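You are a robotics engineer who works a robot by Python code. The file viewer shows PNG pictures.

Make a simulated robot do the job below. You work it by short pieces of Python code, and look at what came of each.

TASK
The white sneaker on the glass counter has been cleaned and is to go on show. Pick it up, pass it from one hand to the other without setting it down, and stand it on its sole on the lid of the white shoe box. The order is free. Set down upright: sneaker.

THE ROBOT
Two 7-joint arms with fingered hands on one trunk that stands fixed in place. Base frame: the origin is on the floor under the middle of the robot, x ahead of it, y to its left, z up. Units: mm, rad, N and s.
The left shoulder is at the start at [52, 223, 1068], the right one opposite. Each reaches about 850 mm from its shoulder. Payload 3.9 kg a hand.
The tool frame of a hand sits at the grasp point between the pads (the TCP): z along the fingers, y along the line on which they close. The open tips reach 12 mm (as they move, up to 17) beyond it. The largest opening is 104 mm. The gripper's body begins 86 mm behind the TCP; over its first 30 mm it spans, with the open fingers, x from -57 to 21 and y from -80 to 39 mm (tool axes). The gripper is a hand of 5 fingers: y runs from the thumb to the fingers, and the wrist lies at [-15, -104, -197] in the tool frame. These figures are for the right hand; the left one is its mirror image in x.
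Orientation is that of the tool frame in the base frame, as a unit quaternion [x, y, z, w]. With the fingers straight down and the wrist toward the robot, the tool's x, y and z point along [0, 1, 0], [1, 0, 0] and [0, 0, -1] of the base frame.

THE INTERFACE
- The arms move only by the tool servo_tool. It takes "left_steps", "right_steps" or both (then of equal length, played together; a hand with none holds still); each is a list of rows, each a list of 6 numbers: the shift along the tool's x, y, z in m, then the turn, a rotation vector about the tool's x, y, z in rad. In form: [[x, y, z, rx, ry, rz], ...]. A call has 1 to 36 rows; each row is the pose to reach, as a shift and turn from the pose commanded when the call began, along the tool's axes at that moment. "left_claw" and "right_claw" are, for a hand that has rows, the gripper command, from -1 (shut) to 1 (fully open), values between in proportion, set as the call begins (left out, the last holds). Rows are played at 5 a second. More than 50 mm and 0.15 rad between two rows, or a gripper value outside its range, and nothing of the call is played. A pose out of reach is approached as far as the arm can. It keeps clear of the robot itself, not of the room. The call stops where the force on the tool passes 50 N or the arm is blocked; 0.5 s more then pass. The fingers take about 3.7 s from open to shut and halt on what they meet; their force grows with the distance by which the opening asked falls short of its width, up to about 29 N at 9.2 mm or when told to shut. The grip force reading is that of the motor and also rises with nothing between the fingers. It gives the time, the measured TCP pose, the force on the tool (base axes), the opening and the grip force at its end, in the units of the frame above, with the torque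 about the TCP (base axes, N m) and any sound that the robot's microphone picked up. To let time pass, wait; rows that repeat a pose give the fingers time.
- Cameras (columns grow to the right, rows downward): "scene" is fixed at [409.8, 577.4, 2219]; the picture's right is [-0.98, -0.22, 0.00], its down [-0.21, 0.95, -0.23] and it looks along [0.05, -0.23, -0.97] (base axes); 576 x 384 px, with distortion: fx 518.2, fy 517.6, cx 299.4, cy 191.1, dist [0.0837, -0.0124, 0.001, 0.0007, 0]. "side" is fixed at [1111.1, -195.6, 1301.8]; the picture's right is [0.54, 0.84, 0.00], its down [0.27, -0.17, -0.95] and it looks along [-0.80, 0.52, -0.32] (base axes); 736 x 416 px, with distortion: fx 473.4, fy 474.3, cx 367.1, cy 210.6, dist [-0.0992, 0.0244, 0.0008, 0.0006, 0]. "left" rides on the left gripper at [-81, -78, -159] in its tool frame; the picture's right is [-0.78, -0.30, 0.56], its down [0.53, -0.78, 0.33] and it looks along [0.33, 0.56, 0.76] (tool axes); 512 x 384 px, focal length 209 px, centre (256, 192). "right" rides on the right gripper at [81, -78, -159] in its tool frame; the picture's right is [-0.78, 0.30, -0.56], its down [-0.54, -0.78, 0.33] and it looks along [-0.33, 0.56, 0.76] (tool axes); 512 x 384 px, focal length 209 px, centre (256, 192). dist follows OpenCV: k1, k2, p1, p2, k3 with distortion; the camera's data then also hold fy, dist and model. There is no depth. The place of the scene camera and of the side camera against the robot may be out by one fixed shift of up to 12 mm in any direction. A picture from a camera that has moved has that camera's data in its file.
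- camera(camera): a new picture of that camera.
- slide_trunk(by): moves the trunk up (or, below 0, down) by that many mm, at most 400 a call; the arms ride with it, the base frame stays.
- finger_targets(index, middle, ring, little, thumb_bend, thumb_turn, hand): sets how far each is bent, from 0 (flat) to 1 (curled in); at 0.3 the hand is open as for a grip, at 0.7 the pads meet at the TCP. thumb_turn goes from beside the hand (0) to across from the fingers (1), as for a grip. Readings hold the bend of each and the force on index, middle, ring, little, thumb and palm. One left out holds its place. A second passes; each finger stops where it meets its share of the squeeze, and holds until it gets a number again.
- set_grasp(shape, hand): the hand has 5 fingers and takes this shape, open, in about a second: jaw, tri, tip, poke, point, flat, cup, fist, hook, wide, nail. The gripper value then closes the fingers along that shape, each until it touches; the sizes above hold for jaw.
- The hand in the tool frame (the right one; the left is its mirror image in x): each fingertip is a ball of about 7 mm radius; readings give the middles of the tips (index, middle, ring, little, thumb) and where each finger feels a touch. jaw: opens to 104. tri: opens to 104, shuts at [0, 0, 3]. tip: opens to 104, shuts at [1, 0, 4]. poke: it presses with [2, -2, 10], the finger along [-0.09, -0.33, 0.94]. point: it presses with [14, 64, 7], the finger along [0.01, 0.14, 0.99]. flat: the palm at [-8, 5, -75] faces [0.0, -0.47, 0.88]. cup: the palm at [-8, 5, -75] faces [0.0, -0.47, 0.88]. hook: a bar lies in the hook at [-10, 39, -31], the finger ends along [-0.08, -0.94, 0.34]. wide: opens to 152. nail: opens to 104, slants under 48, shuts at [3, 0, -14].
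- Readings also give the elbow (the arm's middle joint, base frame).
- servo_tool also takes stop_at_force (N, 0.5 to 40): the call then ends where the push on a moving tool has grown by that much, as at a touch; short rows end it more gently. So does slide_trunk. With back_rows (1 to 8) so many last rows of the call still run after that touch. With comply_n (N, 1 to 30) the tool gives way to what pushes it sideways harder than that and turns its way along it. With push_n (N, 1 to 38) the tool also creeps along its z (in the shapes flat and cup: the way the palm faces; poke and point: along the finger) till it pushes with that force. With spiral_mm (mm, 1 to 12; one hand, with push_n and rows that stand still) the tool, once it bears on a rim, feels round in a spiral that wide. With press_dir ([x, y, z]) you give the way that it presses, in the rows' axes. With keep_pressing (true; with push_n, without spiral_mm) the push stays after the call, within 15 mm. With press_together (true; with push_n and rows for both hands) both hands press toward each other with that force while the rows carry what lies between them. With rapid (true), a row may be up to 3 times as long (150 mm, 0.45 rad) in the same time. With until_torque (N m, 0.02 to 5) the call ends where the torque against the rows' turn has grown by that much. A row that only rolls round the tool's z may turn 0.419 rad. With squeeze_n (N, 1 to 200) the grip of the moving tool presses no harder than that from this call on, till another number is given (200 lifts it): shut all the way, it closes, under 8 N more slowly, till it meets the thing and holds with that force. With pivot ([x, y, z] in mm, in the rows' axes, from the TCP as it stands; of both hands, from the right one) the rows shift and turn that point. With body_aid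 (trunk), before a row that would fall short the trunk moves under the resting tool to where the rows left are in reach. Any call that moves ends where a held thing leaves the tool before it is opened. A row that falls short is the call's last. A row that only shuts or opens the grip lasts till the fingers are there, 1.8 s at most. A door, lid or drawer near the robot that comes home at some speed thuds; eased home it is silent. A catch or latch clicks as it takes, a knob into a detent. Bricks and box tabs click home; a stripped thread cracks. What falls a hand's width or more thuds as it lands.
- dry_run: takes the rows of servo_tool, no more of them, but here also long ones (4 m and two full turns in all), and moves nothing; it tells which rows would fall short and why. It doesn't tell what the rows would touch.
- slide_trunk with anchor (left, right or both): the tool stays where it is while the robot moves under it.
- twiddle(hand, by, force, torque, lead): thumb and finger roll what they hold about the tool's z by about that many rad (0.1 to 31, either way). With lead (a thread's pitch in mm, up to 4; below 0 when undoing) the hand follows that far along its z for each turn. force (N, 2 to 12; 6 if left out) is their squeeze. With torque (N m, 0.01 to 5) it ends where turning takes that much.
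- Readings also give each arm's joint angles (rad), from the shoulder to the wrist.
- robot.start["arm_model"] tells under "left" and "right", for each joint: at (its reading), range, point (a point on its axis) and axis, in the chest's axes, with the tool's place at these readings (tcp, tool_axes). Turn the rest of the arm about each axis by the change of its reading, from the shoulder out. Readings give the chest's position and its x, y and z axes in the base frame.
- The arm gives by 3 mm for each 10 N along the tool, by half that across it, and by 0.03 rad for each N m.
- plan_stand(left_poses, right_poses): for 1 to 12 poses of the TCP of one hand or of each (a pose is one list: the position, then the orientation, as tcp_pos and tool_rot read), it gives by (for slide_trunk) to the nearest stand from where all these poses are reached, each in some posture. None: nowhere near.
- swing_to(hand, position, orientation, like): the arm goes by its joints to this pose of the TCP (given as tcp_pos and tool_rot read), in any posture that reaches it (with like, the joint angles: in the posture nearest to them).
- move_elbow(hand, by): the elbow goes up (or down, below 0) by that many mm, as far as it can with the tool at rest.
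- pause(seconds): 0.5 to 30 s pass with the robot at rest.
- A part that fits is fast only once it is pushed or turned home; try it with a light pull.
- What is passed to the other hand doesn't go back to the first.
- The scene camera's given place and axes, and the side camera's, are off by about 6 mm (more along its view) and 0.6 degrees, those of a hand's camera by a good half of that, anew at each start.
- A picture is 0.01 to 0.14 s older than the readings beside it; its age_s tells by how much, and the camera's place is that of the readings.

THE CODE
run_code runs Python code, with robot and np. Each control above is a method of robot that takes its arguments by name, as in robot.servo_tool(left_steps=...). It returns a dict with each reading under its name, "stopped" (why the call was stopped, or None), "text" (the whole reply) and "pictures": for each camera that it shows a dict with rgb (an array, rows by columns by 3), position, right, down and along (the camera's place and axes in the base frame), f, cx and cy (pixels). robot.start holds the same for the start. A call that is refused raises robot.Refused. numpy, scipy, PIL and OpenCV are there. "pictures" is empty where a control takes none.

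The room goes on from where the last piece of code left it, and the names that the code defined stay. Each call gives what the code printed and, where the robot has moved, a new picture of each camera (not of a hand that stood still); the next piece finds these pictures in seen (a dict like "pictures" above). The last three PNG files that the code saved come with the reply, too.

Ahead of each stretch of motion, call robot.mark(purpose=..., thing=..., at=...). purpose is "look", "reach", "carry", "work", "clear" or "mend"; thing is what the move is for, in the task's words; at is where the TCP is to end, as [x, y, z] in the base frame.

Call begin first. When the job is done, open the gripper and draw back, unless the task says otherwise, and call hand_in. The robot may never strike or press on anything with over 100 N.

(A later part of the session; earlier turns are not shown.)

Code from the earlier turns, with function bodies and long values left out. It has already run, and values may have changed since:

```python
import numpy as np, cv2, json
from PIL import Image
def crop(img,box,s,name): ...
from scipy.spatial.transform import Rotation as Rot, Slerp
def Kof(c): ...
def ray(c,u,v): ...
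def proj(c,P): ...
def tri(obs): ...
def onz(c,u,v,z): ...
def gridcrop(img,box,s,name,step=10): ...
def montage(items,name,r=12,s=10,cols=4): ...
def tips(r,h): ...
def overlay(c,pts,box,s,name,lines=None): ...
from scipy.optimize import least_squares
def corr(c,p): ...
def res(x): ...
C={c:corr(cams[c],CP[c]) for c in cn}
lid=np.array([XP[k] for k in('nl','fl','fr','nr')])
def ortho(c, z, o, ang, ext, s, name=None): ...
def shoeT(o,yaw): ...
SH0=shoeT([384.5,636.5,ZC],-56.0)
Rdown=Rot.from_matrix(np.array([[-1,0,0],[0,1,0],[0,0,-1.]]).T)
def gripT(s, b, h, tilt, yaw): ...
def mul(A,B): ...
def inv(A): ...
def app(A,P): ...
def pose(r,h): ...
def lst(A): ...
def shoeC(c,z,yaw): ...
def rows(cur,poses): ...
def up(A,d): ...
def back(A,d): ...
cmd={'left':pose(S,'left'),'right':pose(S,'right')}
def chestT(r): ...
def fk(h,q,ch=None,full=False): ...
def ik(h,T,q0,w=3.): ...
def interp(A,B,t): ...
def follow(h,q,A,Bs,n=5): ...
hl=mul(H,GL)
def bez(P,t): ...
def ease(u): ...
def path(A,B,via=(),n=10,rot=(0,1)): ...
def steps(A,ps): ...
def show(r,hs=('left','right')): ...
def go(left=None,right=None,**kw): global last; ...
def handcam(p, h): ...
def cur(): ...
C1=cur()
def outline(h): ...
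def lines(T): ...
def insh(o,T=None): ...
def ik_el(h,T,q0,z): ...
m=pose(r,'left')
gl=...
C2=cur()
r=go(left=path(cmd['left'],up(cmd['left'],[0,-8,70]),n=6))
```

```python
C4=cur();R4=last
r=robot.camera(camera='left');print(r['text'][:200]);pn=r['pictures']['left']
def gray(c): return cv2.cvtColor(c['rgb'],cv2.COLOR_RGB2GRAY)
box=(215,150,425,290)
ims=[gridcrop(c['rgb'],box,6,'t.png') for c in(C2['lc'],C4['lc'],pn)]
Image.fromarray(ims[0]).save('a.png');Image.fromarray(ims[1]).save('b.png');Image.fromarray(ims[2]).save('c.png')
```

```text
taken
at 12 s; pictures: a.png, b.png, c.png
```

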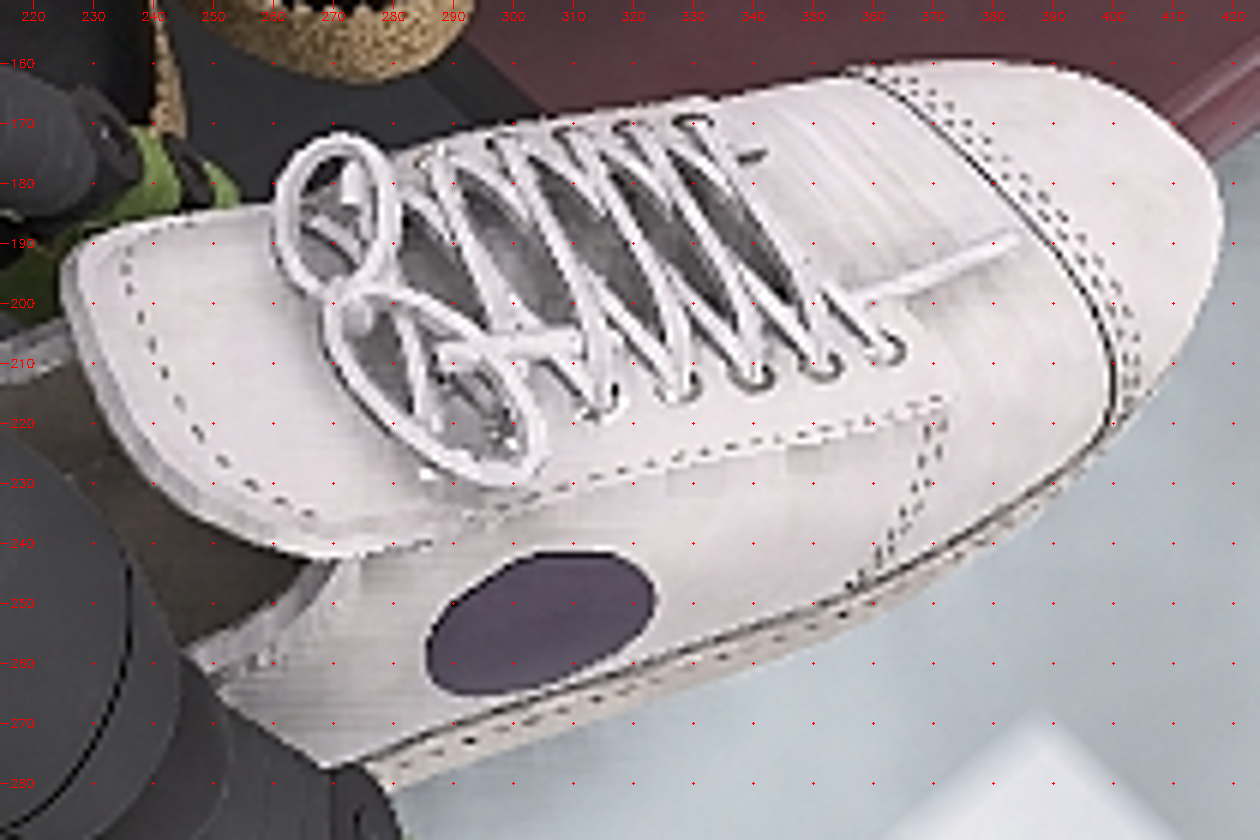

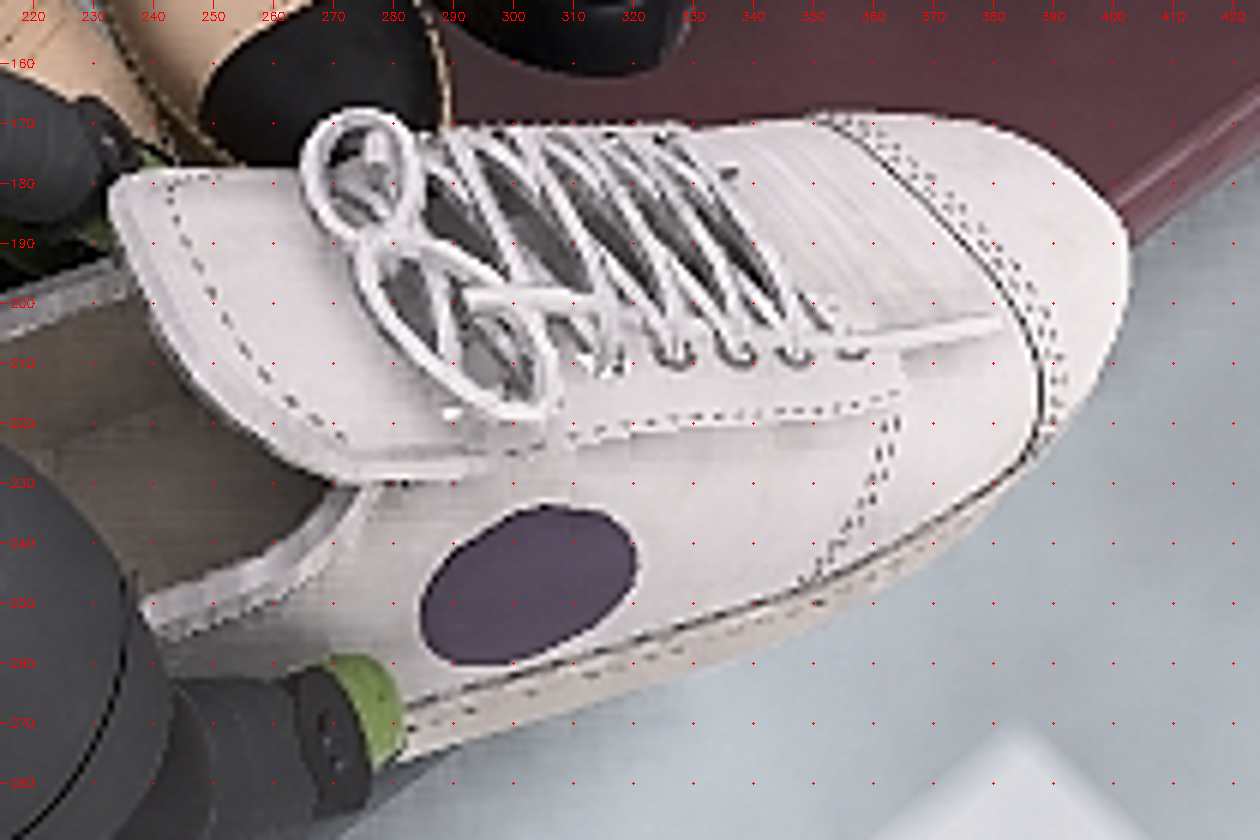

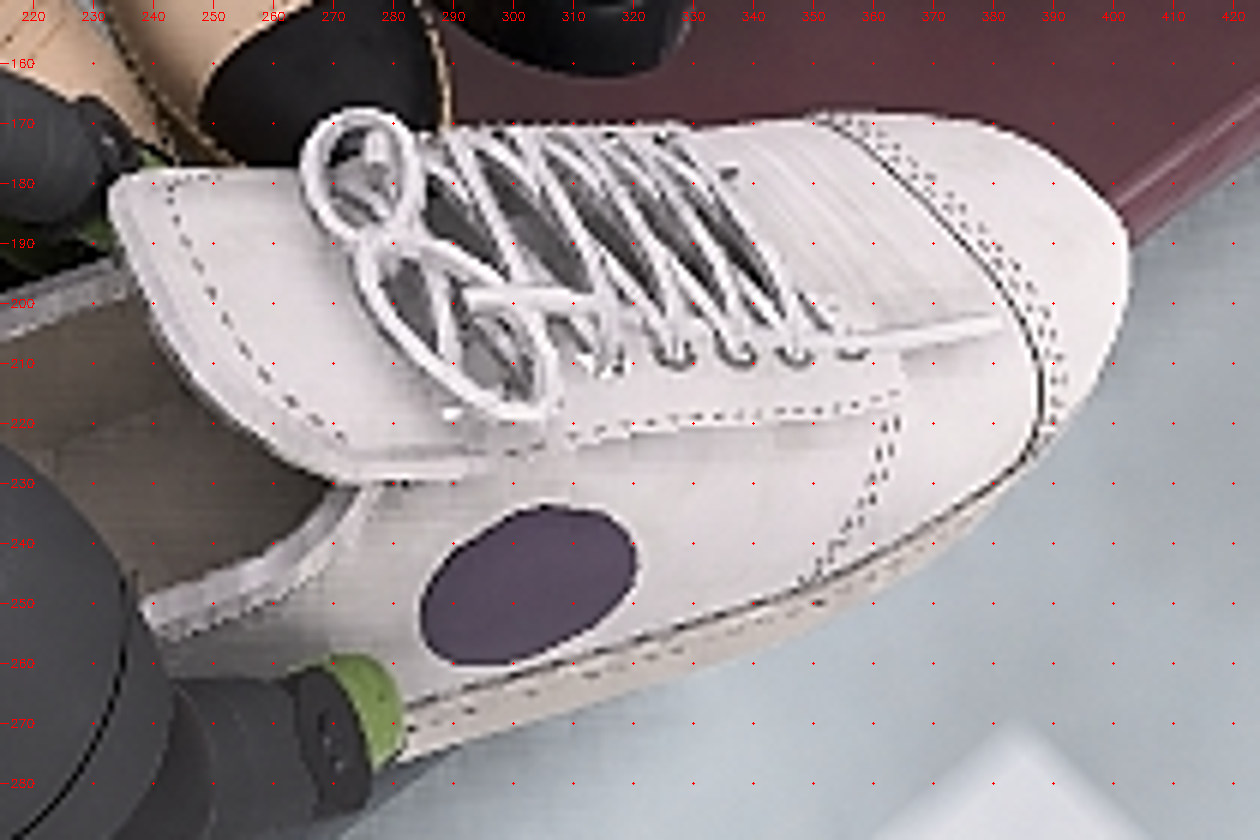

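```python
F={'patch':((739,616),(541,622),(528,585)),'e1':((971,422),(885,347),(851,345)),'e2':((930,435),(820,363),(795,351)),
'e3':((886,446),(753,373),(736,351)),'e4':((840,457),(679,385),(675,352)),'mark':((874,274),(752,156),(729,174)),
'laceend':((1066,338),(1017,238),(1000,322)),'stc':((1013,459),(944,400),(900,396)),'stb':((962,578),(858,582),(808,580)),
'cap':((1130,462),(1106,430),(1030,455)),'knot':((625,415),(345,303),(375,243)),'f1':((826,245),(692,122),(668,135)),'tfar':((478,360),(126,248),(170,190))}
def px(p,x0,y0,s): return (x0+p[0]/s-.5,y0+p[1]/s-.5)
LM={}
for k,(a,b,c) in F.items():
    X,e=insh([(C1['lc'],*px(a,215,160,6)),(C2['lc'],*px(b,215,150,6))]);LM[k]=X;print(k,X,e)
def fit(obs,T0):
    def mk(x): return mul(T0,(np.array([130,0,50])+x[:3]-Rot.from_rotvec(x[3:]).apply([130,0,50]),Rot.from_rotvec(x[3:])))
    def f(x):
        T=mk(x);return np.concatenate([proj(c,app(T,LM[k]))[0]-uv for c,k,uv in obs])
    s=least_squares(f,np.zeros(6),x_scale=[1,1,1,.01,.01,.01],loss='soft_l1');T=mk(s.x)
    print('rms',np.sqrt(np.mean(s.fun**2)).round(2),'origin',T[0].round(1),'yaw,pitch,roll',T[1].as_euler('ZYX',degrees=True).round(1));return T
T4=fit([(C4['lc'],k,px(v[2],215,150,6)) for k,v in F.items()],up(SH0,[0,-8,70]))
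GL4=mul(inv(T4),pose(R4,'left'));print(GL4[0].round(1),(GL4[1]*Rdown.inv()).as_euler('ZYX',degrees=True).round(1))
print(app(inv(T4),tips(R4,'left')).round(1))
LMp=np.array(list(LM.values()))
overlay(C4['sd'],app(T4,LMp),(430,160,540,290),7,'a.png',lines(T4));overlay(C4['sc'],app(T4,LMp),(240,220,340,350),7,'b.png',lines(T4));overlay(C['sd'],app(SH0,LMp),(430,180,540,310),7,'c.png',lines(SH0));
```

```text
patch [120.3 -35.8  52.7] [[0.1, -0.4], [-0.2, 0.6]]
e1 [177.6 -24.8  61.1] [[0.1, -0.0], [-0.2, 0.0]]
e2 [167.1 -24.5  65.5] [[-0.1, 0.0], [0.1, -0.0]]
e3 [156.3 -23.9  71.2] [[0.0, -0.1], [-0.1, 0.1]]
e4 [145.5 -23.1  76.5] [[0.0, -0.0], [-0.0, 0.0]]
mark [182.2  10.1  60.1] [[-0.2, 0.1], [0.3, -0.2]]
laceend [207.2 -17.3  55.9] [[-0.4, 0.0], [0.6, -0.1]]
stc [180.7 -33.7  58.5] [[0.0, -0.0], [-0.1, 0.0]]
stb [159.2 -47.7  53.2] [[-0.4, 0.5], [0.6, -0.8]]
cap [223.9 -37.9  14.3] [[-0.6, -0.0], [0.8, -0.0]]
knot [111.1  -4.6  95.4] [[0.3, -0.4], [-0.4, 0.6]]
f1 [179.5  21.3  57.6] [[-0.1, 0.0], [0.1, -0.1]]
tfar [91.9 14.8 97. ] [[-0.4, 0.7], [0.6, -1.1]]
rms 2.53 origin [389.  637.2 932.8] yaw,pitch,roll [-56.6   7.6  -1.1]
[93.1 -7.1 47. ] [ -5.6 -33.7   2.2]
[[104.5  33.8  46.2]
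 [ 88.8  34.1  39. ]
 [ 74.3  33.7  33.3]
 [ 53.2  35.9  34.4]
 [ 93.2 -39.   44.4]]
at 12 s; pictures: a.png, b.png, c.png
```

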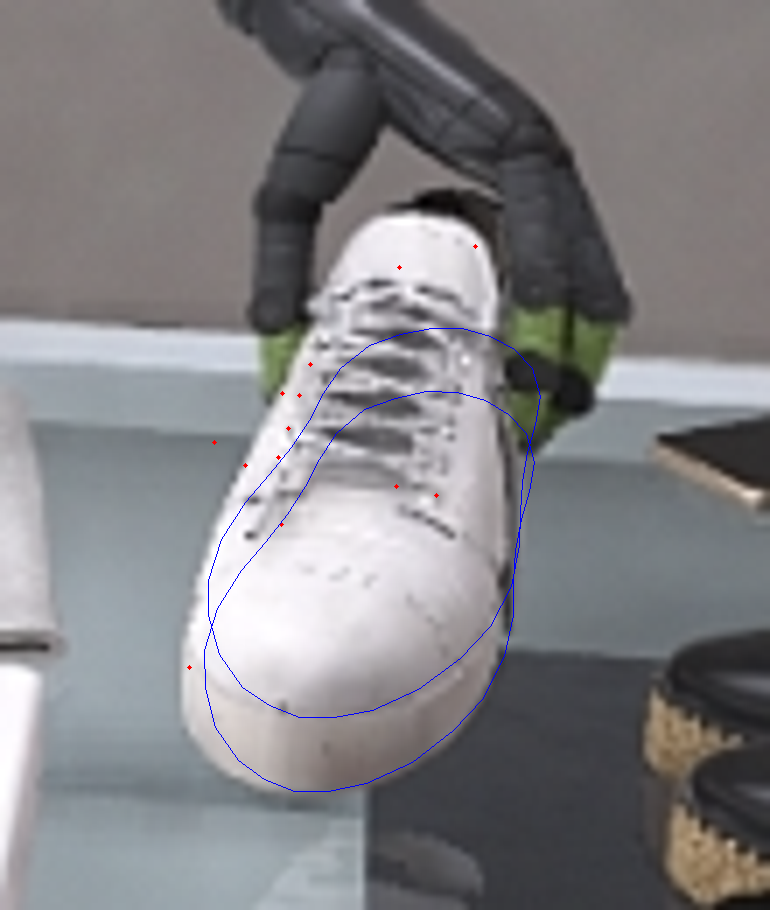

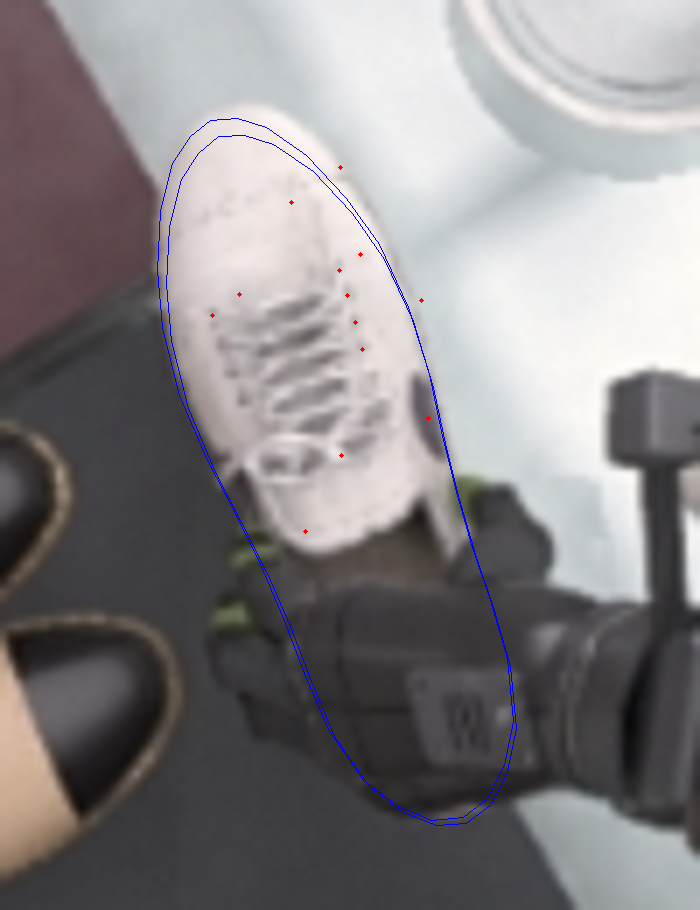

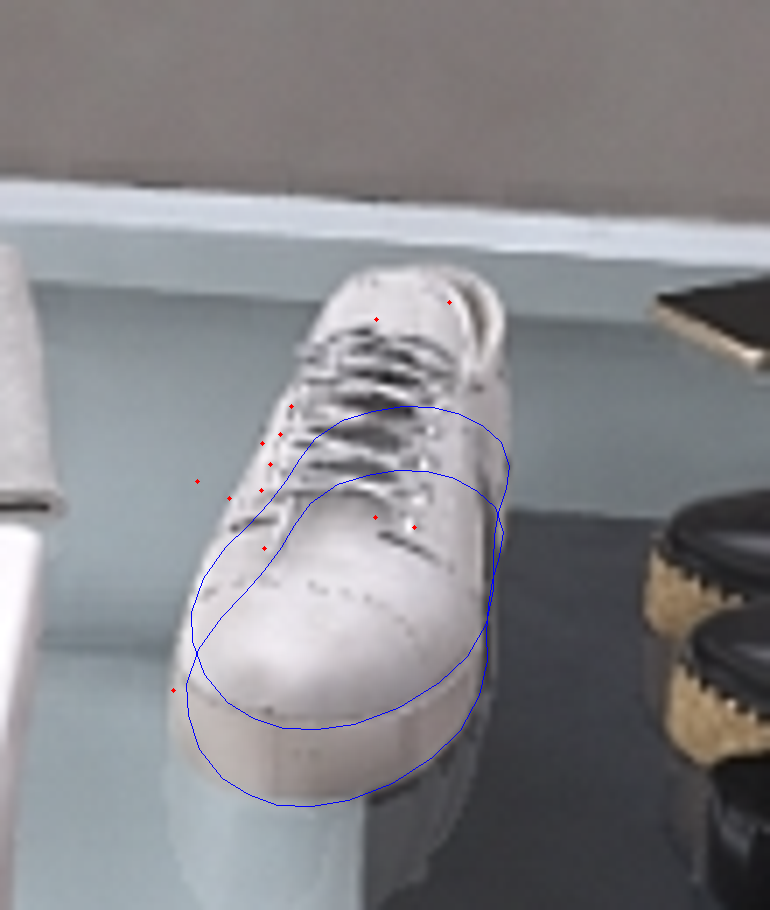

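```python
OBS=[]  # (state, cam, landmark, uv, sigma)
for k,(a,b,c) in F.items():
    OBS+=[(0,C1['lc'],k,px(a,215,160,6),.7),(0,C2['lc'],k,px(b,215,150,6),.7),(1,C4['lc'],k,px(c,215,150,6),.7)]
def add(st,c,k,uv,s=.6): OBS.append((st,c,k,uv,s))
add(0,C['sc'],'patch',(302.3,283.5));add(0,C['lc'],'patch',(288.8,264.3));add(1,C4['sc'],'patch',px((426,415),240,220,7))
add(0,C['lc'],'e1',(294.5,241.5));add(0,C['sd'],'e1',(469.3,250.3),1)
add(0,C['sc'],'lace1',(283.5,269.5));add(0,C['sd'],'lace1',px((355,467),430,180,7));add(0,C['lc'],'lace1',(285,239))
add(1,C4['sc'],'lace1',px((290,306),240,220,7));add(1,C4['sd'],'lace1',px((375,438),430,160,7))
add(0,C['sd'],'welt',px((272,708),430,180,7),.4);add(1,C4['sd'],'welt',px((284,706),430,160,7),.4)
add(0,C['sd'],'flace',px((405,543),430,180,7));add(1,C4['sd'],'flace',px((428,521),430,160,7))
add(0,C['sc'],'tip',(276,238.3));add(1,C4['sc'],'tip',px((238,104),240,220,7))
PRI={'welt':([254,-8,31],3),'flace':([194,20,55],4),'tip':([255,-8,30],4),'cap':([218,-35,30],5),'stb':([163,-42,27],4)}
LM.update({'lace1':np.array([169,0,68.]),**{k:np.array(v[0],float) for k,v in PRI.items()}})
ST={0:SH0,1:T4}
def bundle():
    ks=list(LM);sts=[s for s in ST if s];c0=np.array([130,0,50.])
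    def un(x):
        T={0:SH0}
        for i,s in enumerate(sts):
            R=Rot.from_rotvec(x[6*i+3:6*i+6]/100);T[s]=mul(ST[s],(c0+x[6*i:6*i+3]-R.apply(c0),R))
        return T,dict(zip(ks,x[6*len(sts):].reshape(-1,3)))
    def f(x):
        T,L=un(x)
        return np.concatenate([(proj(c,app(T[s],L[k]))[0]-uv)/sg for s,c,k,uv,sg in OBS]+[(L[k]-v[0])/v[1] for k,v in PRI.items()])
    s=least_squares(f,np.r_[np.zeros(6*len(sts)),np.ravel([LM[k] for k in ks])],loss='soft_l1',max_nfev=40)
    T,L=un(s.x);ST.update(T);LM.update(L);print('rms',np.sqrt(np.mean(s.fun**2)).round(2))
    for k in sts: print(k,T[k][0].round(1),T[k][1].as_euler('ZYX',degrees=True).round(1))
bundle();print({k:v.round().tolist() for k,v in LM.items()})
T4=ST[1];GL4=mul(inv(T4),pose(R4,'left'));print(app(inv(T4),tips(R4,'left')).round(1))
def gripR(s,b,h,tilt,yaw,roll):
    G=gripT(s,b,h,tilt,yaw);return (G[0],Rot.from_euler('x',roll,degrees=True)*G[1])
GR=gripR(140,-3,39,24,4,4)
H=shoeC((520,180),1035,-64);hl=mul(H,GL4);hr=mul(H,GR)
pl=path(cmd['left'],hl,[cmd['left'][0]+[0,-15,135],cmd['left'][0]+[15,-110,125]],n=19)
pr=path(cmd['right'],back(hr,115),n=19)
def lidclear(T):
    P=app(T,outline(0));u=(P-lid.mean(0))@np.array([[.7071,-.7071,0],[.7071,.7071,0],[0,0,1]]).T
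    return np.linalg.norm(np.maximum(np.c_[abs(u[:,0])-159,abs(u[:,1])-99,u[:,2]],0),axis=1).min()
def handpts(T,m):
    P=[[x*m,y,z] for x in(-58,-20,20) for y in(-68,0,74) for z in(-129,-60,10)]+[[81*m,-78,-159],[-15*m,-104,-197]];return app(T,P)
from scipy.spatial.distance import cdist
for a,b in zip(pl,pr): print(a[0].round(),round(lidclear(mul(a,inv(GL4)))),round(cdist(handpts(a,-1),handpts(b,1)).min()))
print(steps(cmd['left'],pl),robot.dry_run(left_steps=rows(cmd['left'],pl+[hl]),right_steps=rows(cmd['right'],pr+[hr]))['text'].split('\n')[0])
```

```text
rms 1.29
1 [387.8 636.3 931.9] [-56.6   7.9  -2.7]
{'patch': [121.0, -35.0, 52.0], 'e1': [178.0, -25.0, 61.0], 'e2': [167.0, -25.0, 66.0], 'e3': [156.0, -24.0, 72.0], 'e4': [145.0, -23.0, 77.0], 'mark': [181.0, 9.0, 62.0], 'laceend': [232.0, -9.0, 17.0], 'stc': [181.0, -34.0, 59.0], 'stb': [169.0, -44.0, 28.0], 'cap': [217.0, -39.0, 25.0], 'knot': [111.0, -5.0, 96.0], 'f1': [177.0, 19.0, 63.0], 'tfar': [92.0, 16.0, 94.0], 'lace1': [169.0, -1.0, 69.0], 'welt': [255.0, -4.0, 29.0], 'flace': [192.0, 21.0, 58.0], 'tip': [255.0, -11.0, 31.0]}
[[104.   33.9  48.6]
 [ 88.4  34.3  41.3]
 [ 73.9  34.2  35.5]
 [ 52.8  36.4  36.6]
 [ 92.7 -38.9  44.7]]
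[437. 551. 969.] 110 455
[437. 550. 979.] 108 450
[437. 547. 993.] 105 444
[ 437.  541. 1012.] 99 434
[ 439.  531. 1034.] 87 419
[ 441.  513. 1054.] 71 397
[ 445.  488. 1069.] 56 371
[ 450.  459. 1079.] 49 341
[ 456.  427. 1084.] 54 304
[ 462.  395. 1086.] 58 268
[ 468.  363. 1087.] 61 235
[ 474.  332. 1087.] 62 205
[ 480.  303. 1086.] 63 179
[ 485.  277. 1086.] 64 158
[ 490.  254. 1085.] 65 135
[ 494.  234. 1084.] 65 114
[ 497.  220. 1084.] 65 98
[ 498.  210. 1083.] 66 89
[ 499.  207. 1083.] 66 85
(np.float64(32.8), 0.016) every row is in reach
at 12 s; pictures: scene, side
```

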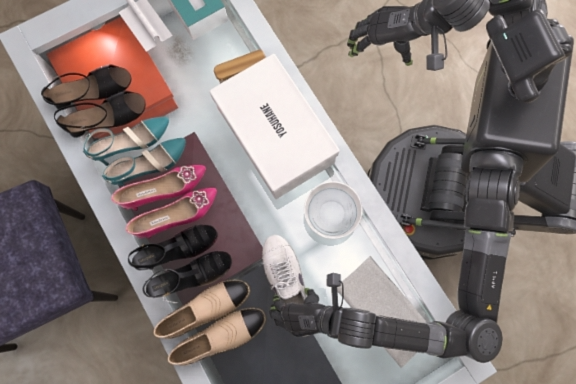

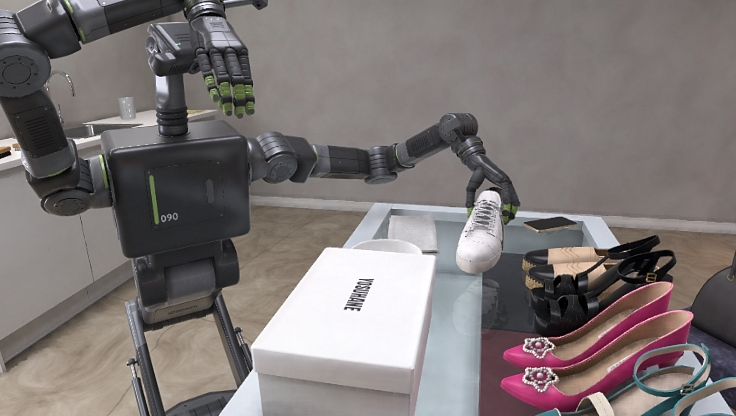

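```python
robot.mark(purpose='carry',thing='white sneaker',at=[float(x) for x in hl[0]])
r=go(left=pl,right=pr,right_claw=1)
```

```text
left max step (np.float64(32.8), 0.016)
right max step (np.float64(15.6), 0.054)
left err [-0.8 -0.3  0.8] 0.003
right err [-0.5 -0.4  0.8] 0.0064
stopped None clock 16.7 chest [14.4, 2.0, 1072.9]
  left_tcp_pos: [498.3, 206.6, 1084.0]
  left_tool_rot: [0.546, 0.785, -0.139, 0.258]
  left_wrist_force: [0.3, 0.0, -2.6]
  left_torque: [0.11, 0.1, 0.01]
  left_grip_width: 57.9
  left_finger_force: 28.9
  left_shape: jaw
  left_bend: [0.43, 0.45, 0.46, 0.47, 0.55, 1.0]
  left_finger forces: [6.5, 13.9, 4.1, 0.0, 24.6, 0.0]
  left_fingertips: [[-4.6, 39.0, 5.6], [11.4, 40.4, 3.6], [26.5, 38.8, 0.3], [43.6, 39.4, -12.4], [-0.1, -32.6, 2.8]]
  left_touch: [[-4.5, 36.6, 7.3], [11.5, 35.9, 5.4], [26.2, 33.9, 0.5], -, [-0.3, -27.8, 3.0]]
  left_joint angles: [-0.45, 2.039, 1.025, 2.128, 1.45, -1.0, 1.658]
  left_elbow: [151.1, 504.9, 1196.4]
  right_tcp_pos: [539.7, 122.0, 1179.8]
  right_tool_rot: [0.485, 0.85, 0.13, -0.161]
  right_wrist_force: [0.5, 1.2, 1.1]
  right_torque: [0.01, -0.02, 0.02]
  right_grip_width: 103.8
  right_finger_force: 0.0
  right_shape: jaw
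  right_bend: [0.3, 0.3, 0.3, 0.3, 0.3, 0.97]
  right_finger forces: [0.1, 0.0, 0.1, 0.0, 0.0, 0.0]
  right_fingertips: [[6.7, 57.9, 2.6], [-11.9, 59.3, 4.2], [-27.5, 59.0, 0.0], [-43.2, 56.3, -18.5], [-0.4, -58.8, 2.0]]
  right_joint angles: [2.142, 0.14, -1.293, 1.126, -1.405, 1.234, -2.431]
  right_elbow: [347.2, -250.8, 1206.9]
  left joints allow a turn about the tool's z of: [4.014, -2.094]
  right joints allow a turn about the tool's z of: [1.047, -0.349]
at 17 s; pictures: scene, right, left, side
```

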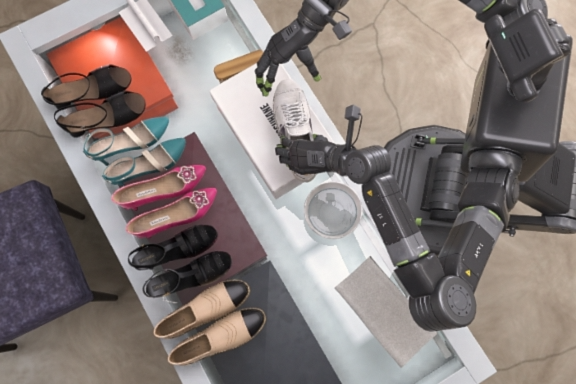

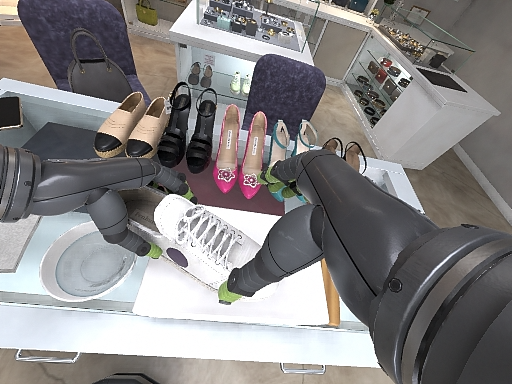

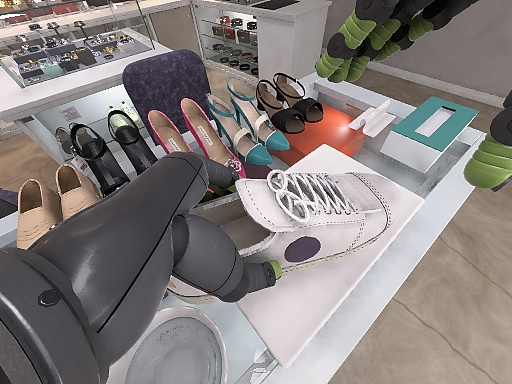

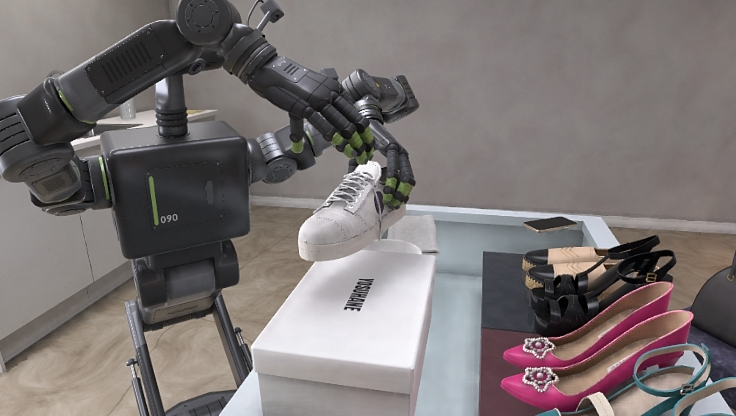

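```python
C5=cur();R5=last
T5=mul(pose(R5,'left'),inv(GL4))
gridcrop(C5['lc']['rgb'],(215,150,425,290),6,'a.png')
LMp=np.array(list(LM.values()))
overlay(C5['rc'],app(T5,LMp),(110,170,290,310),7,'b.png',lines(T5))
a=overlay(C5['sd'],app(T5,LMp),(290,140,425,275),6,None,lines(T5));b=overlay(C5['sc'],app(T5,LMp),(245,60,335,195),6,None,lines(T5))
Image.fromarray(np.hstack([a,b])).save('c.png')
for k in LM: print(k,((proj(C5['rc'],app(T5,LM[k]))[0]-[110,170]+.5)*7).round())
```

```text
patch [489. 607.]
e1 [818. 673.]
e2 [761. 636.]
e3 [709. 596.]
e4 [653. 555.]
mark [915. 509.]
laceend [1074.  776.]
stc [809. 733.]
stb [708. 802.]
cap [955. 891.]
knot [523. 325.]
f1 [914. 452.]
tfar [488. 190.]
lace1 [837. 516.]
welt [1205.  786.]
flace [986. 489.]
tip [1195.  822.]
at 17 s; pictures: a.png, b.png, c.png
```

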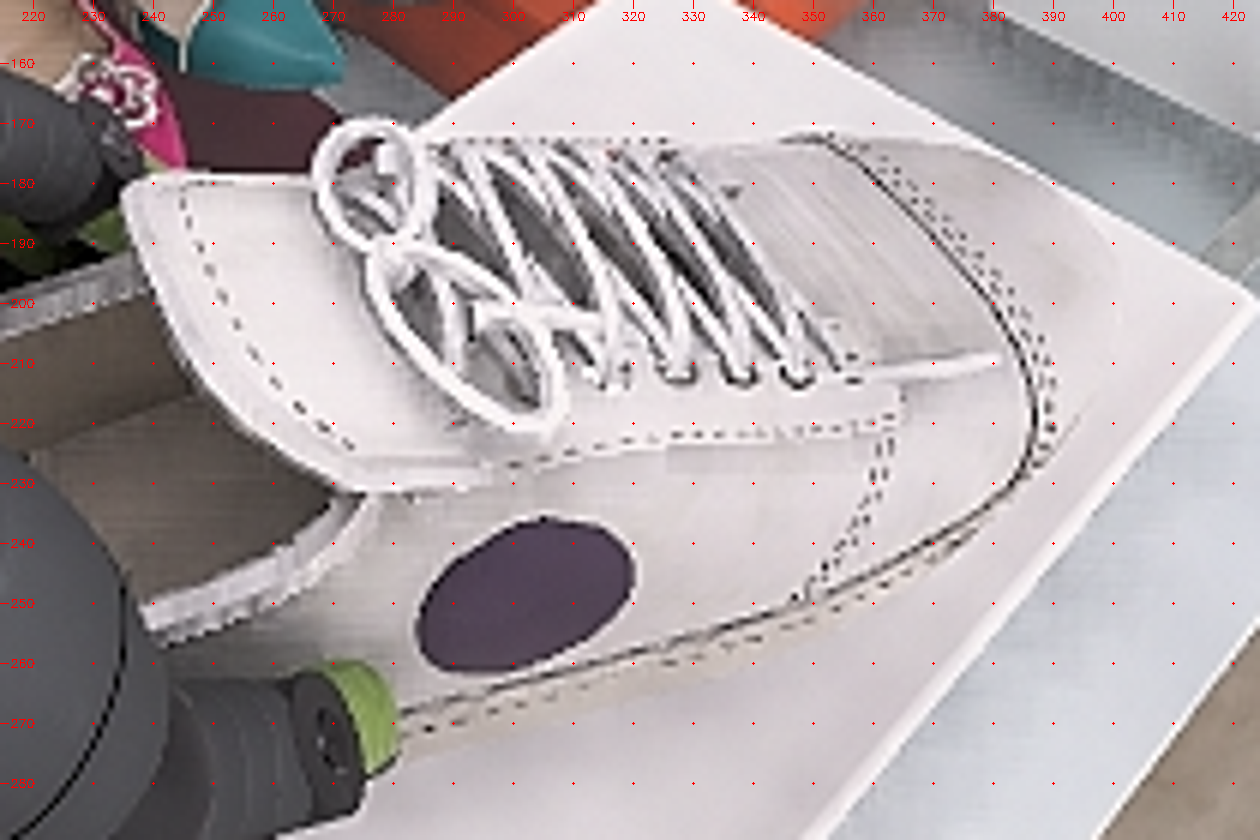

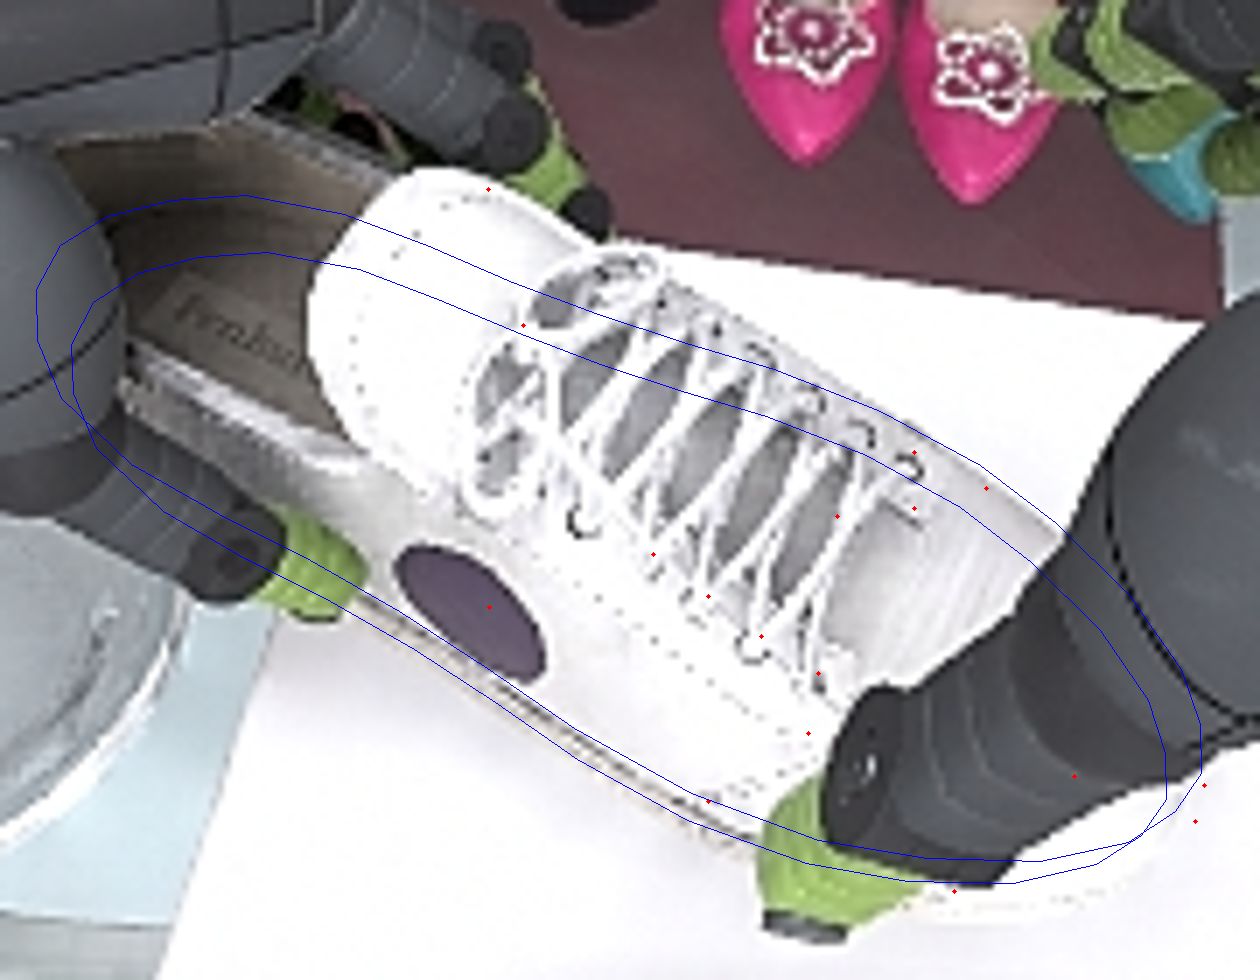

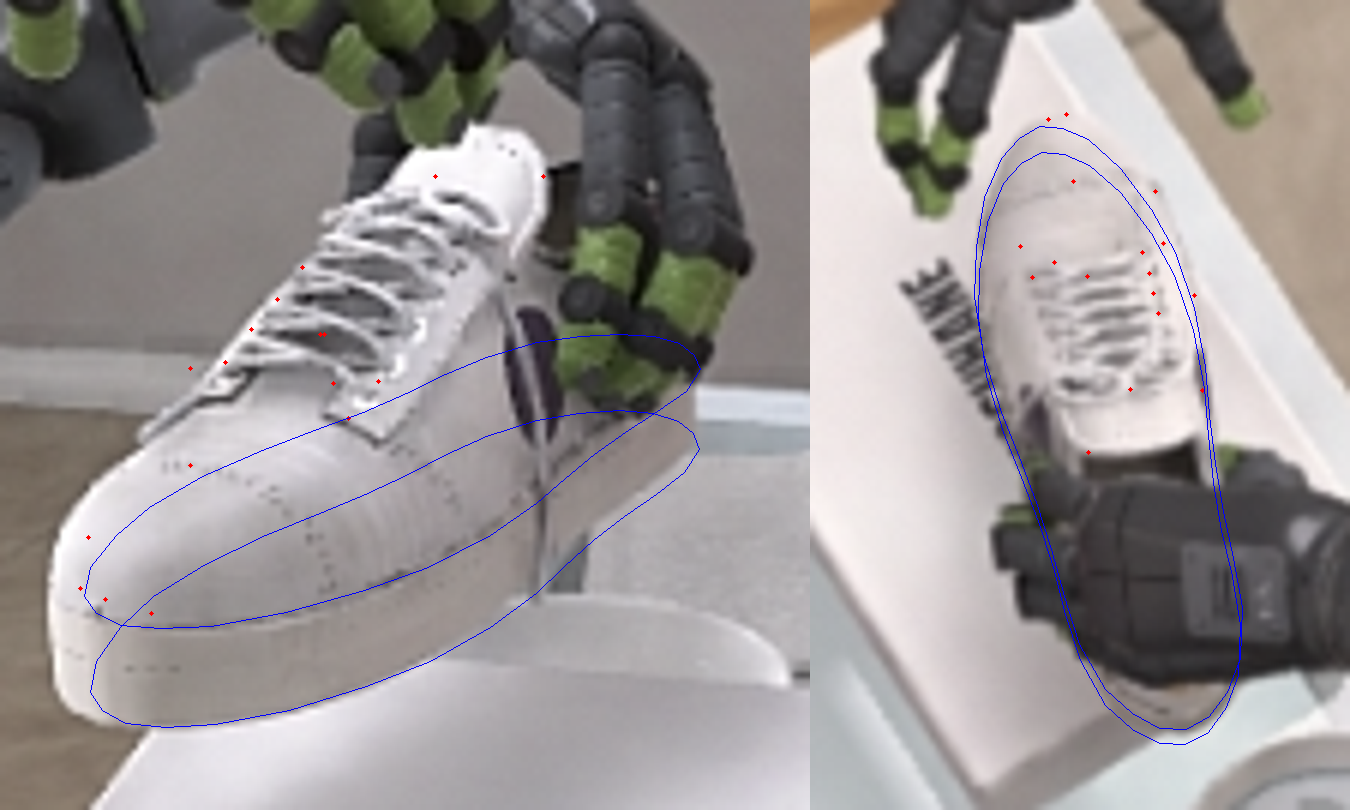

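```python
for k,p in {'patch':(526,594),'e1':(847,369),'e2':(797,371),'e3':(738,369),'e4':(678,368),'mark':(733,191),'stc':(900,419),'stb':(803,597),'cap':(1020,478),'knot':(386,252),'f1':(671,154),'tfar':(182,197)}.items(): add(2,C5['lc'],k,px(p,215,150,6),.7)
for k,p in {'patch':(472,613),'e2':(753,647),'e3':(698,604),'e4':(645,563),'mark':(908,517),'f1':(907,468),'knot':(520,335),'stb':(700,800),'lace1':(818,520)}.items(): add(2,C5['rc'],k,px(p,110,170,7),1.)
add(2,C5['sd'],'welt',px((98,611),290,140,6),.5);add(2,C5['sd'],'flace',px((352,428),290,140,6),1);add(2,C5['sd'],'lace1',px((318,337),290,140,6),1)
add(2,C5['sc'],'lace1',px((1097-810,277),245,60,6))
OBS[:]=[o for o in OBS if o[2]!='laceend'];LM.pop('laceend')
ST[2]=T5;bundle();T5=ST[2];print({k:v.round().tolist() for k,v in LM.items()})
GL5=mul(inv(T5),pose(R5,'left'));print('left tips',app(inv(T5),tips(R5,'left')).round(1),'cam',app(GL5,[-81,-78,-159]).round())
GR=gripR(140,-4,38,24,3,4);hr=mul(T5,GR)
print('right tips',app(GR,[[6,48,5],[-11,48,4],[-28,48,0],[-43,46,-14],[0,-41,3]]).round(),'cam',app(GR,[81,-78,-159]).round())
Image.fromarray(np.vstack([ortho(C5['sc'],z,T5[0],T5[1].as_euler('ZYX')[0],(-40,300,-80,80),3) for z in (1060,)])).save('a.png')
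op=app(hr,R5['right_fingertips'])
overlay(C5['sd'],np.vstack([op,tips(R5,'left'),tips(R5,'right')]),(280,120,425,275),6,'b.png',lines(T5))
pr=path(cmd['right'],hr,n=9)
SHF=shoeC((582,134),969,-56);fr=mul(SHF,GR)
print(hr[0],robot.dry_run(right_steps=rows(cmd['right'],pr+[up(fr,[0,0,30]),fr,up(fr,[0,-15,100])]))['text'].split('\n')[0])
```

```text
rms 0.66
1 [387.3 636.4 932.9] [-56.4   8.1  -2.2]
2 [ 463.3  294.6 1039.8] [-64.3   1.6   0.9]
{'patch': [120.0, -36.0, 53.0], 'e1': [178.0, -25.0, 61.0], 'e2': [166.0, -25.0, 67.0], 'e3': [155.0, -24.0, 73.0], 'e4': [145.0, -24.0, 78.0], 'mark': [181.0, 9.0, 63.0], 'stc': [180.0, -34.0, 59.0], 'stb': [169.0, -44.0, 28.0], 'cap': [217.0, -39.0, 25.0], 'knot': [111.0, -5.0, 97.0], 'f1': [177.0, 19.0, 63.0], 'tfar': [92.0, 16.0, 94.0], 'lace1': [169.0, -1.0, 69.0], 'welt': [257.0, -4.0, 30.0], 'flace': [189.0, 21.0, 56.0], 'tip': [255.0, -11.0, 31.0]}
left tips [[103.   32.6  47. ]
 [ 89.   35.4  39.4]
 [ 74.7  35.1  33.2]
 [ 53.5  37.2  33.6]
 [ 92.6 -38.4  43.1]] cam [ 60. -90. 219.]
right tips [[130.  44.  39.]
 [146.  45.  33.]
 [163.  46.  30.]
 [183.  45.  37.]
 [141. -45.  32.]] cam [135. -95. 210.]
[ 520.31136728  165.55534571 1073.81721418] every row is in reach
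at 17 s; pictures: scene, side, a.png, b.png
```

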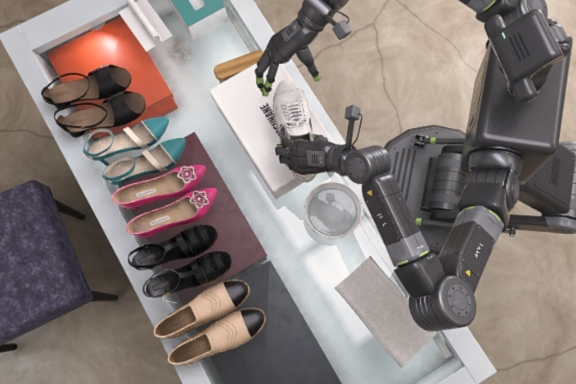

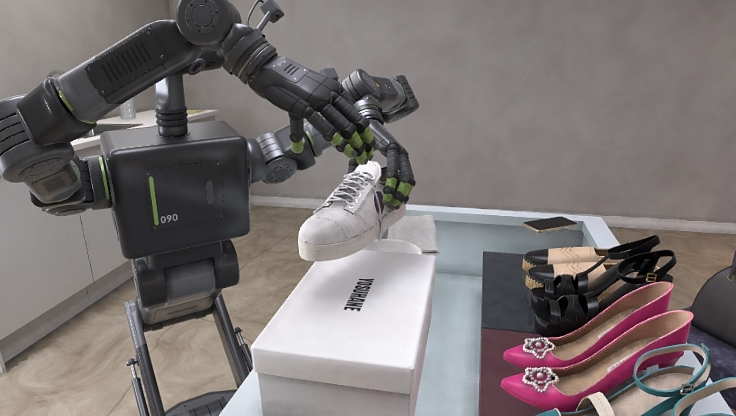

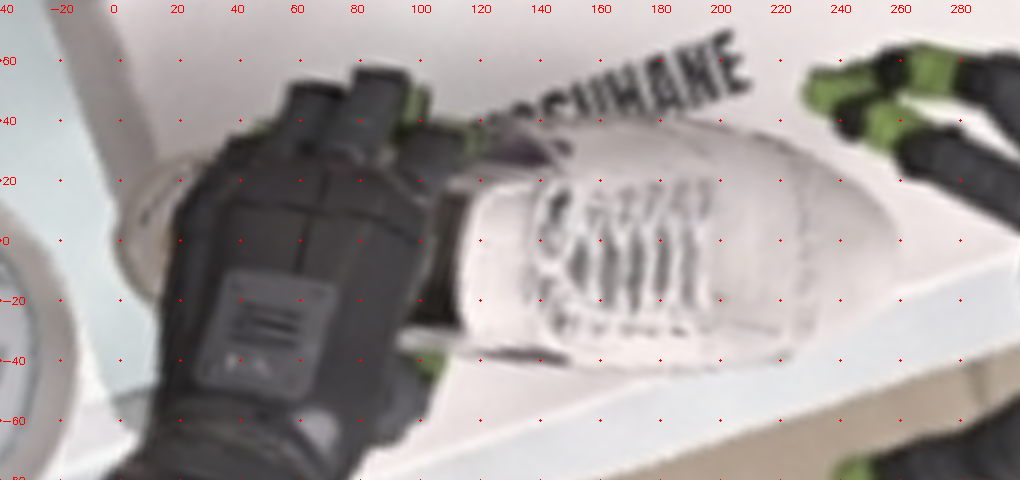

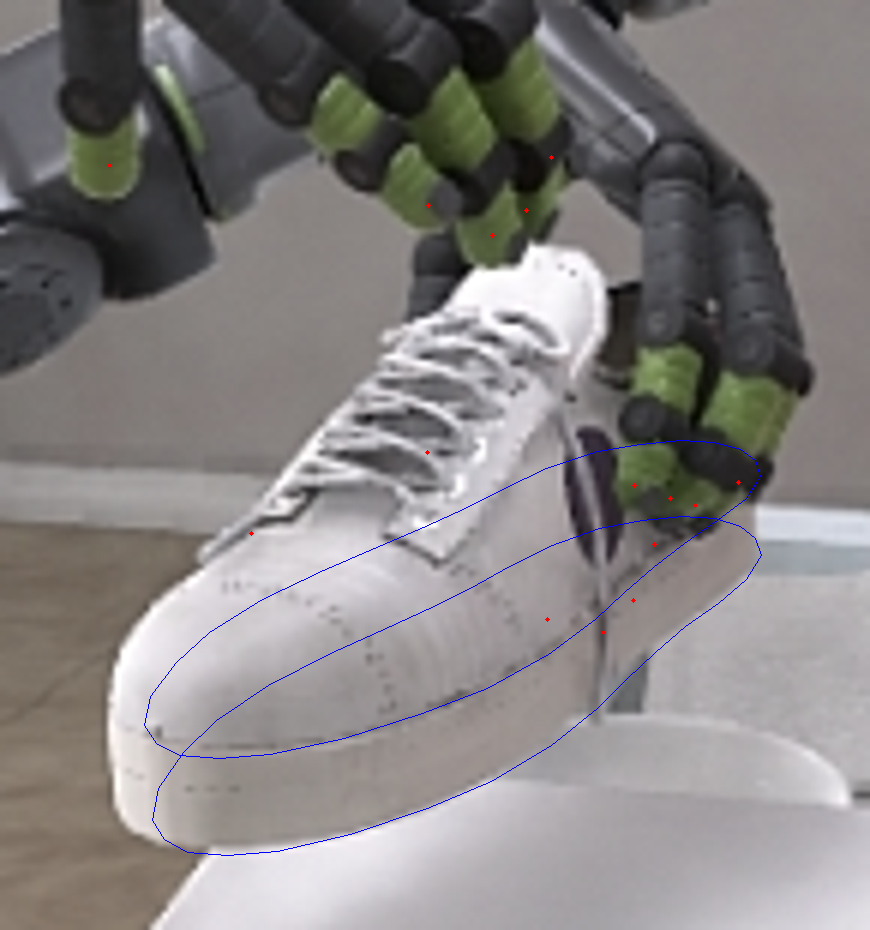

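```python
GR=gripR(140,-3.5,38,24,3,3.5);hr=mul(T5,GR)
robot.mark(purpose='reach',thing='white sneaker',at=[float(x) for x in hr[0]])
r=go(right=path(cmd['right'],hr,n=9));show(r,['left'])
```

```text
right max step (np.float64(19.2), 0.006)
right err [0.4 0.2 1. ] 0.009
stopped None clock 18.9 chest [13.6, 1.6, 1074.1]
  right_tcp_pos: [521.2, 166.0, 1074.8]
  right_tool_rot: [0.489, 0.843, 0.142, -0.172]
  right_wrist_force: [0.0, 0.2, -0.1]
  right_torque: [-0.01, 0.01, 0.0]
  right_grip_width: 103.8
  right_finger_force: 0.1
  right_shape: jaw
  right_bend: [0.3, 0.3, 0.3, 0.3, 0.3, 0.97]
  right_finger forces: [0.0, 0.1, 0.1, 0.0, 0.1, 0.1]
  right_fingertips: [[6.7, 57.9, 2.6], [-11.9, 59.3, 4.2], [-27.5, 59.0, 0.0], [-43.2, 56.3, -18.5], [-0.4, -58.8, 2.0]]
  right_joint angles: [1.998, 0.159, -1.424, 1.398, -1.581, 1.009, -2.173]
  right_elbow: [362.8, -254.3, 1167.1]
  right joints allow a turn about the tool's z of: [1.396, -0.524]
stopped None clock 18.9 chest [13.6, 1.6, 1074.1]
  left_tcp_pos: [498.5, 206.7, 1083.6]
  left_tool_rot: [0.546, 0.785, -0.139, 0.258]
  left_wrist_force: [0.1, -0.5, -3.7]
  left_torque: [0.1, 0.07, -0.04]
  left_grip_width: 57.9
  left_finger_force: 29.1
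  left_shape: jaw
  left_bend: [0.43, 0.45, 0.46, 0.47, 0.55, 1.0]
  left_finger forces: [6.4, 13.9, 4.1, 0.0, 24.5, 0.0]
  left_fingertips: [[-4.6, 39.0, 5.6], [11.4, 40.4, 3.6], [26.5, 38.8, 0.3], [43.6, 39.4, -12.4], [-0.1, -32.6, 2.8]]
  left_touch: [[-4.3, 36.6, 7.0], [11.0, 36.4, 4.9], [27.3, 33.6, 0.2], -, [-0.5, -28.2, 3.7]]
  left_joint angles: [-0.457, 2.039, 1.019, 2.129, 1.442, -0.993, 1.662]
  left_elbow: [152.8, 510.9, 1197.9]
at 19 s; pictures: scene, right, side
```

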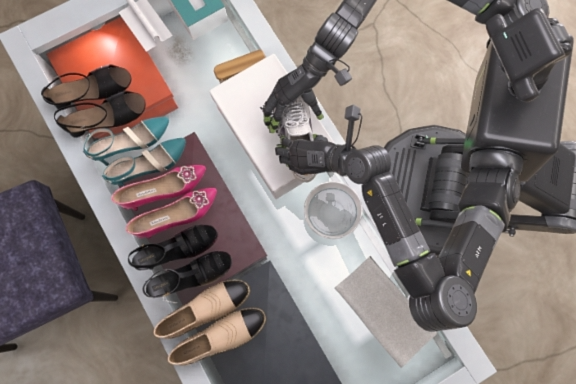

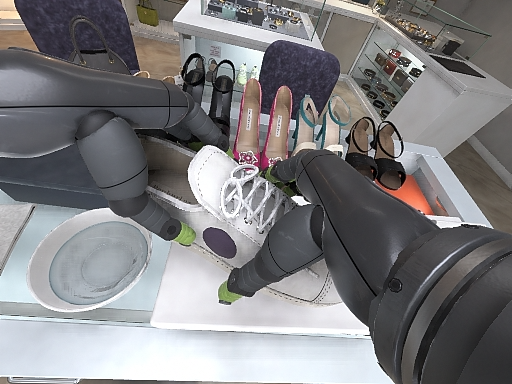

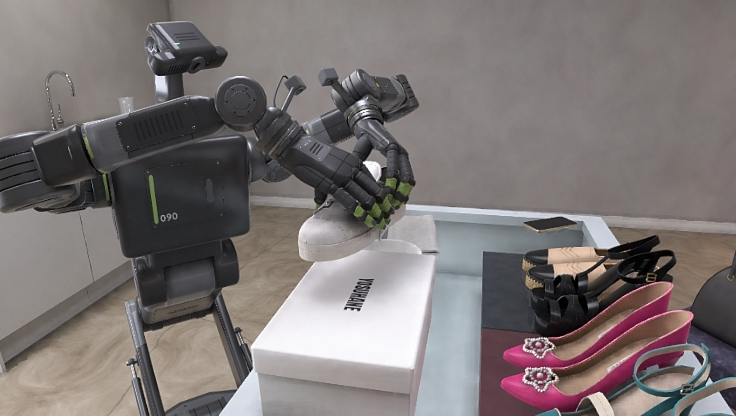

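```python
C6=cur();R6=last
r=go(right=[cmd['right']],right_claw=-1);show(r,['left'])
p=robot.camera(camera='left')['pictures']['left'];crop(p['rgb'],(180,100,480,330),4,'a.png')
p=robot.camera(camera='side')['pictures']['side'];crop(p['rgb'],(280,120,425,275),6,'b.png')
```

```text
right max step (np.float64(0.0), 0.0)
right err [0.3 0.5 1.2] 0.0041
stopped None clock 21.2 chest [13.4, 1.6, 1074.1]
  right_tcp_pos: [521.1, 166.3, 1075.0]
  right_tool_rot: [0.49, 0.843, 0.143, -0.169]
  right_wrist_force: [0.2, 0.2, -0.2]
  right_mean force: [0.79, 0.5, -0.1]
  right_torque: [-0.05, 0.1, 0.11]
  right_grip_width: 63.0
  right_finger_force: 29.3
  right_shape: jaw
  right_bend: [0.42, 0.42, 0.42, 0.46, 0.49, 0.99]
  right_finger forces: [0.3, 8.0, 3.1, 2.6, 29.0, 0.1]
  right_fingertips: [[5.0, 43.1, 4.1], [-11.1, 43.6, 4.6], [-28.2, 44.4, -0.4], [-43.1, 41.4, -11.9], [0.0, -40.4, 2.0]]
  right_touch: [[5.0, 37.1, 4.0], [-10.9, 38.4, 4.2], [-26.9, 38.7, 1.2], [-41.6, 37.3, -11.8], [0.0, -36.3, 3.7]]
  right_joint angles: [2.002, 0.159, -1.426, 1.401, -1.588, 1.009, -2.166]
  right_elbow: [363.3, -253.9, 1165.9]
  right joints allow a turn about the tool's z of: [1.396, -0.524]
stopped None clock 21.2 chest [13.4, 1.6, 1074.1]
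  left_tcp_pos: [498.4, 206.7, 1084.3]
  left_tool_rot: [0.548, 0.783, -0.141, 0.259]
  left_wrist_force: [-1.1, -1.2, -2.8]
  left_mean force: [-0.7, -0.63, -3.19]
  left_torque: [0.15, -0.02, -0.14]
  left_grip_width: 57.9
  left_finger_force: 29.7
  left_shape: jaw
  left_bend: [0.43, 0.45, 0.46, 0.47, 0.58, 1.0]
  left_finger forces: [5.8, 15.0, 4.5, 0.2, 26.1, 0.0]
  left_fingertips: [[-6.1, 39.8, 6.2], [10.2, 39.9, 4.2], [27.1, 38.7, -0.6], [43.6, 39.4, -12.4], [1.5, -32.9, 2.6]]
  left_touch: [[-5.7, 34.7, 7.6], [10.2, 35.6, 5.0], [28.8, 33.7, -0.4], -, [0.4, -28.0, 3.3]]
  left_joint angles: [-0.457, 2.037, 1.021, 2.129, 1.443, -0.99, 1.655]
  left_elbow: [150.5, 508.8, 1196.6]
at 21 s; pictures: scene, right, side, a.png, b.png
```

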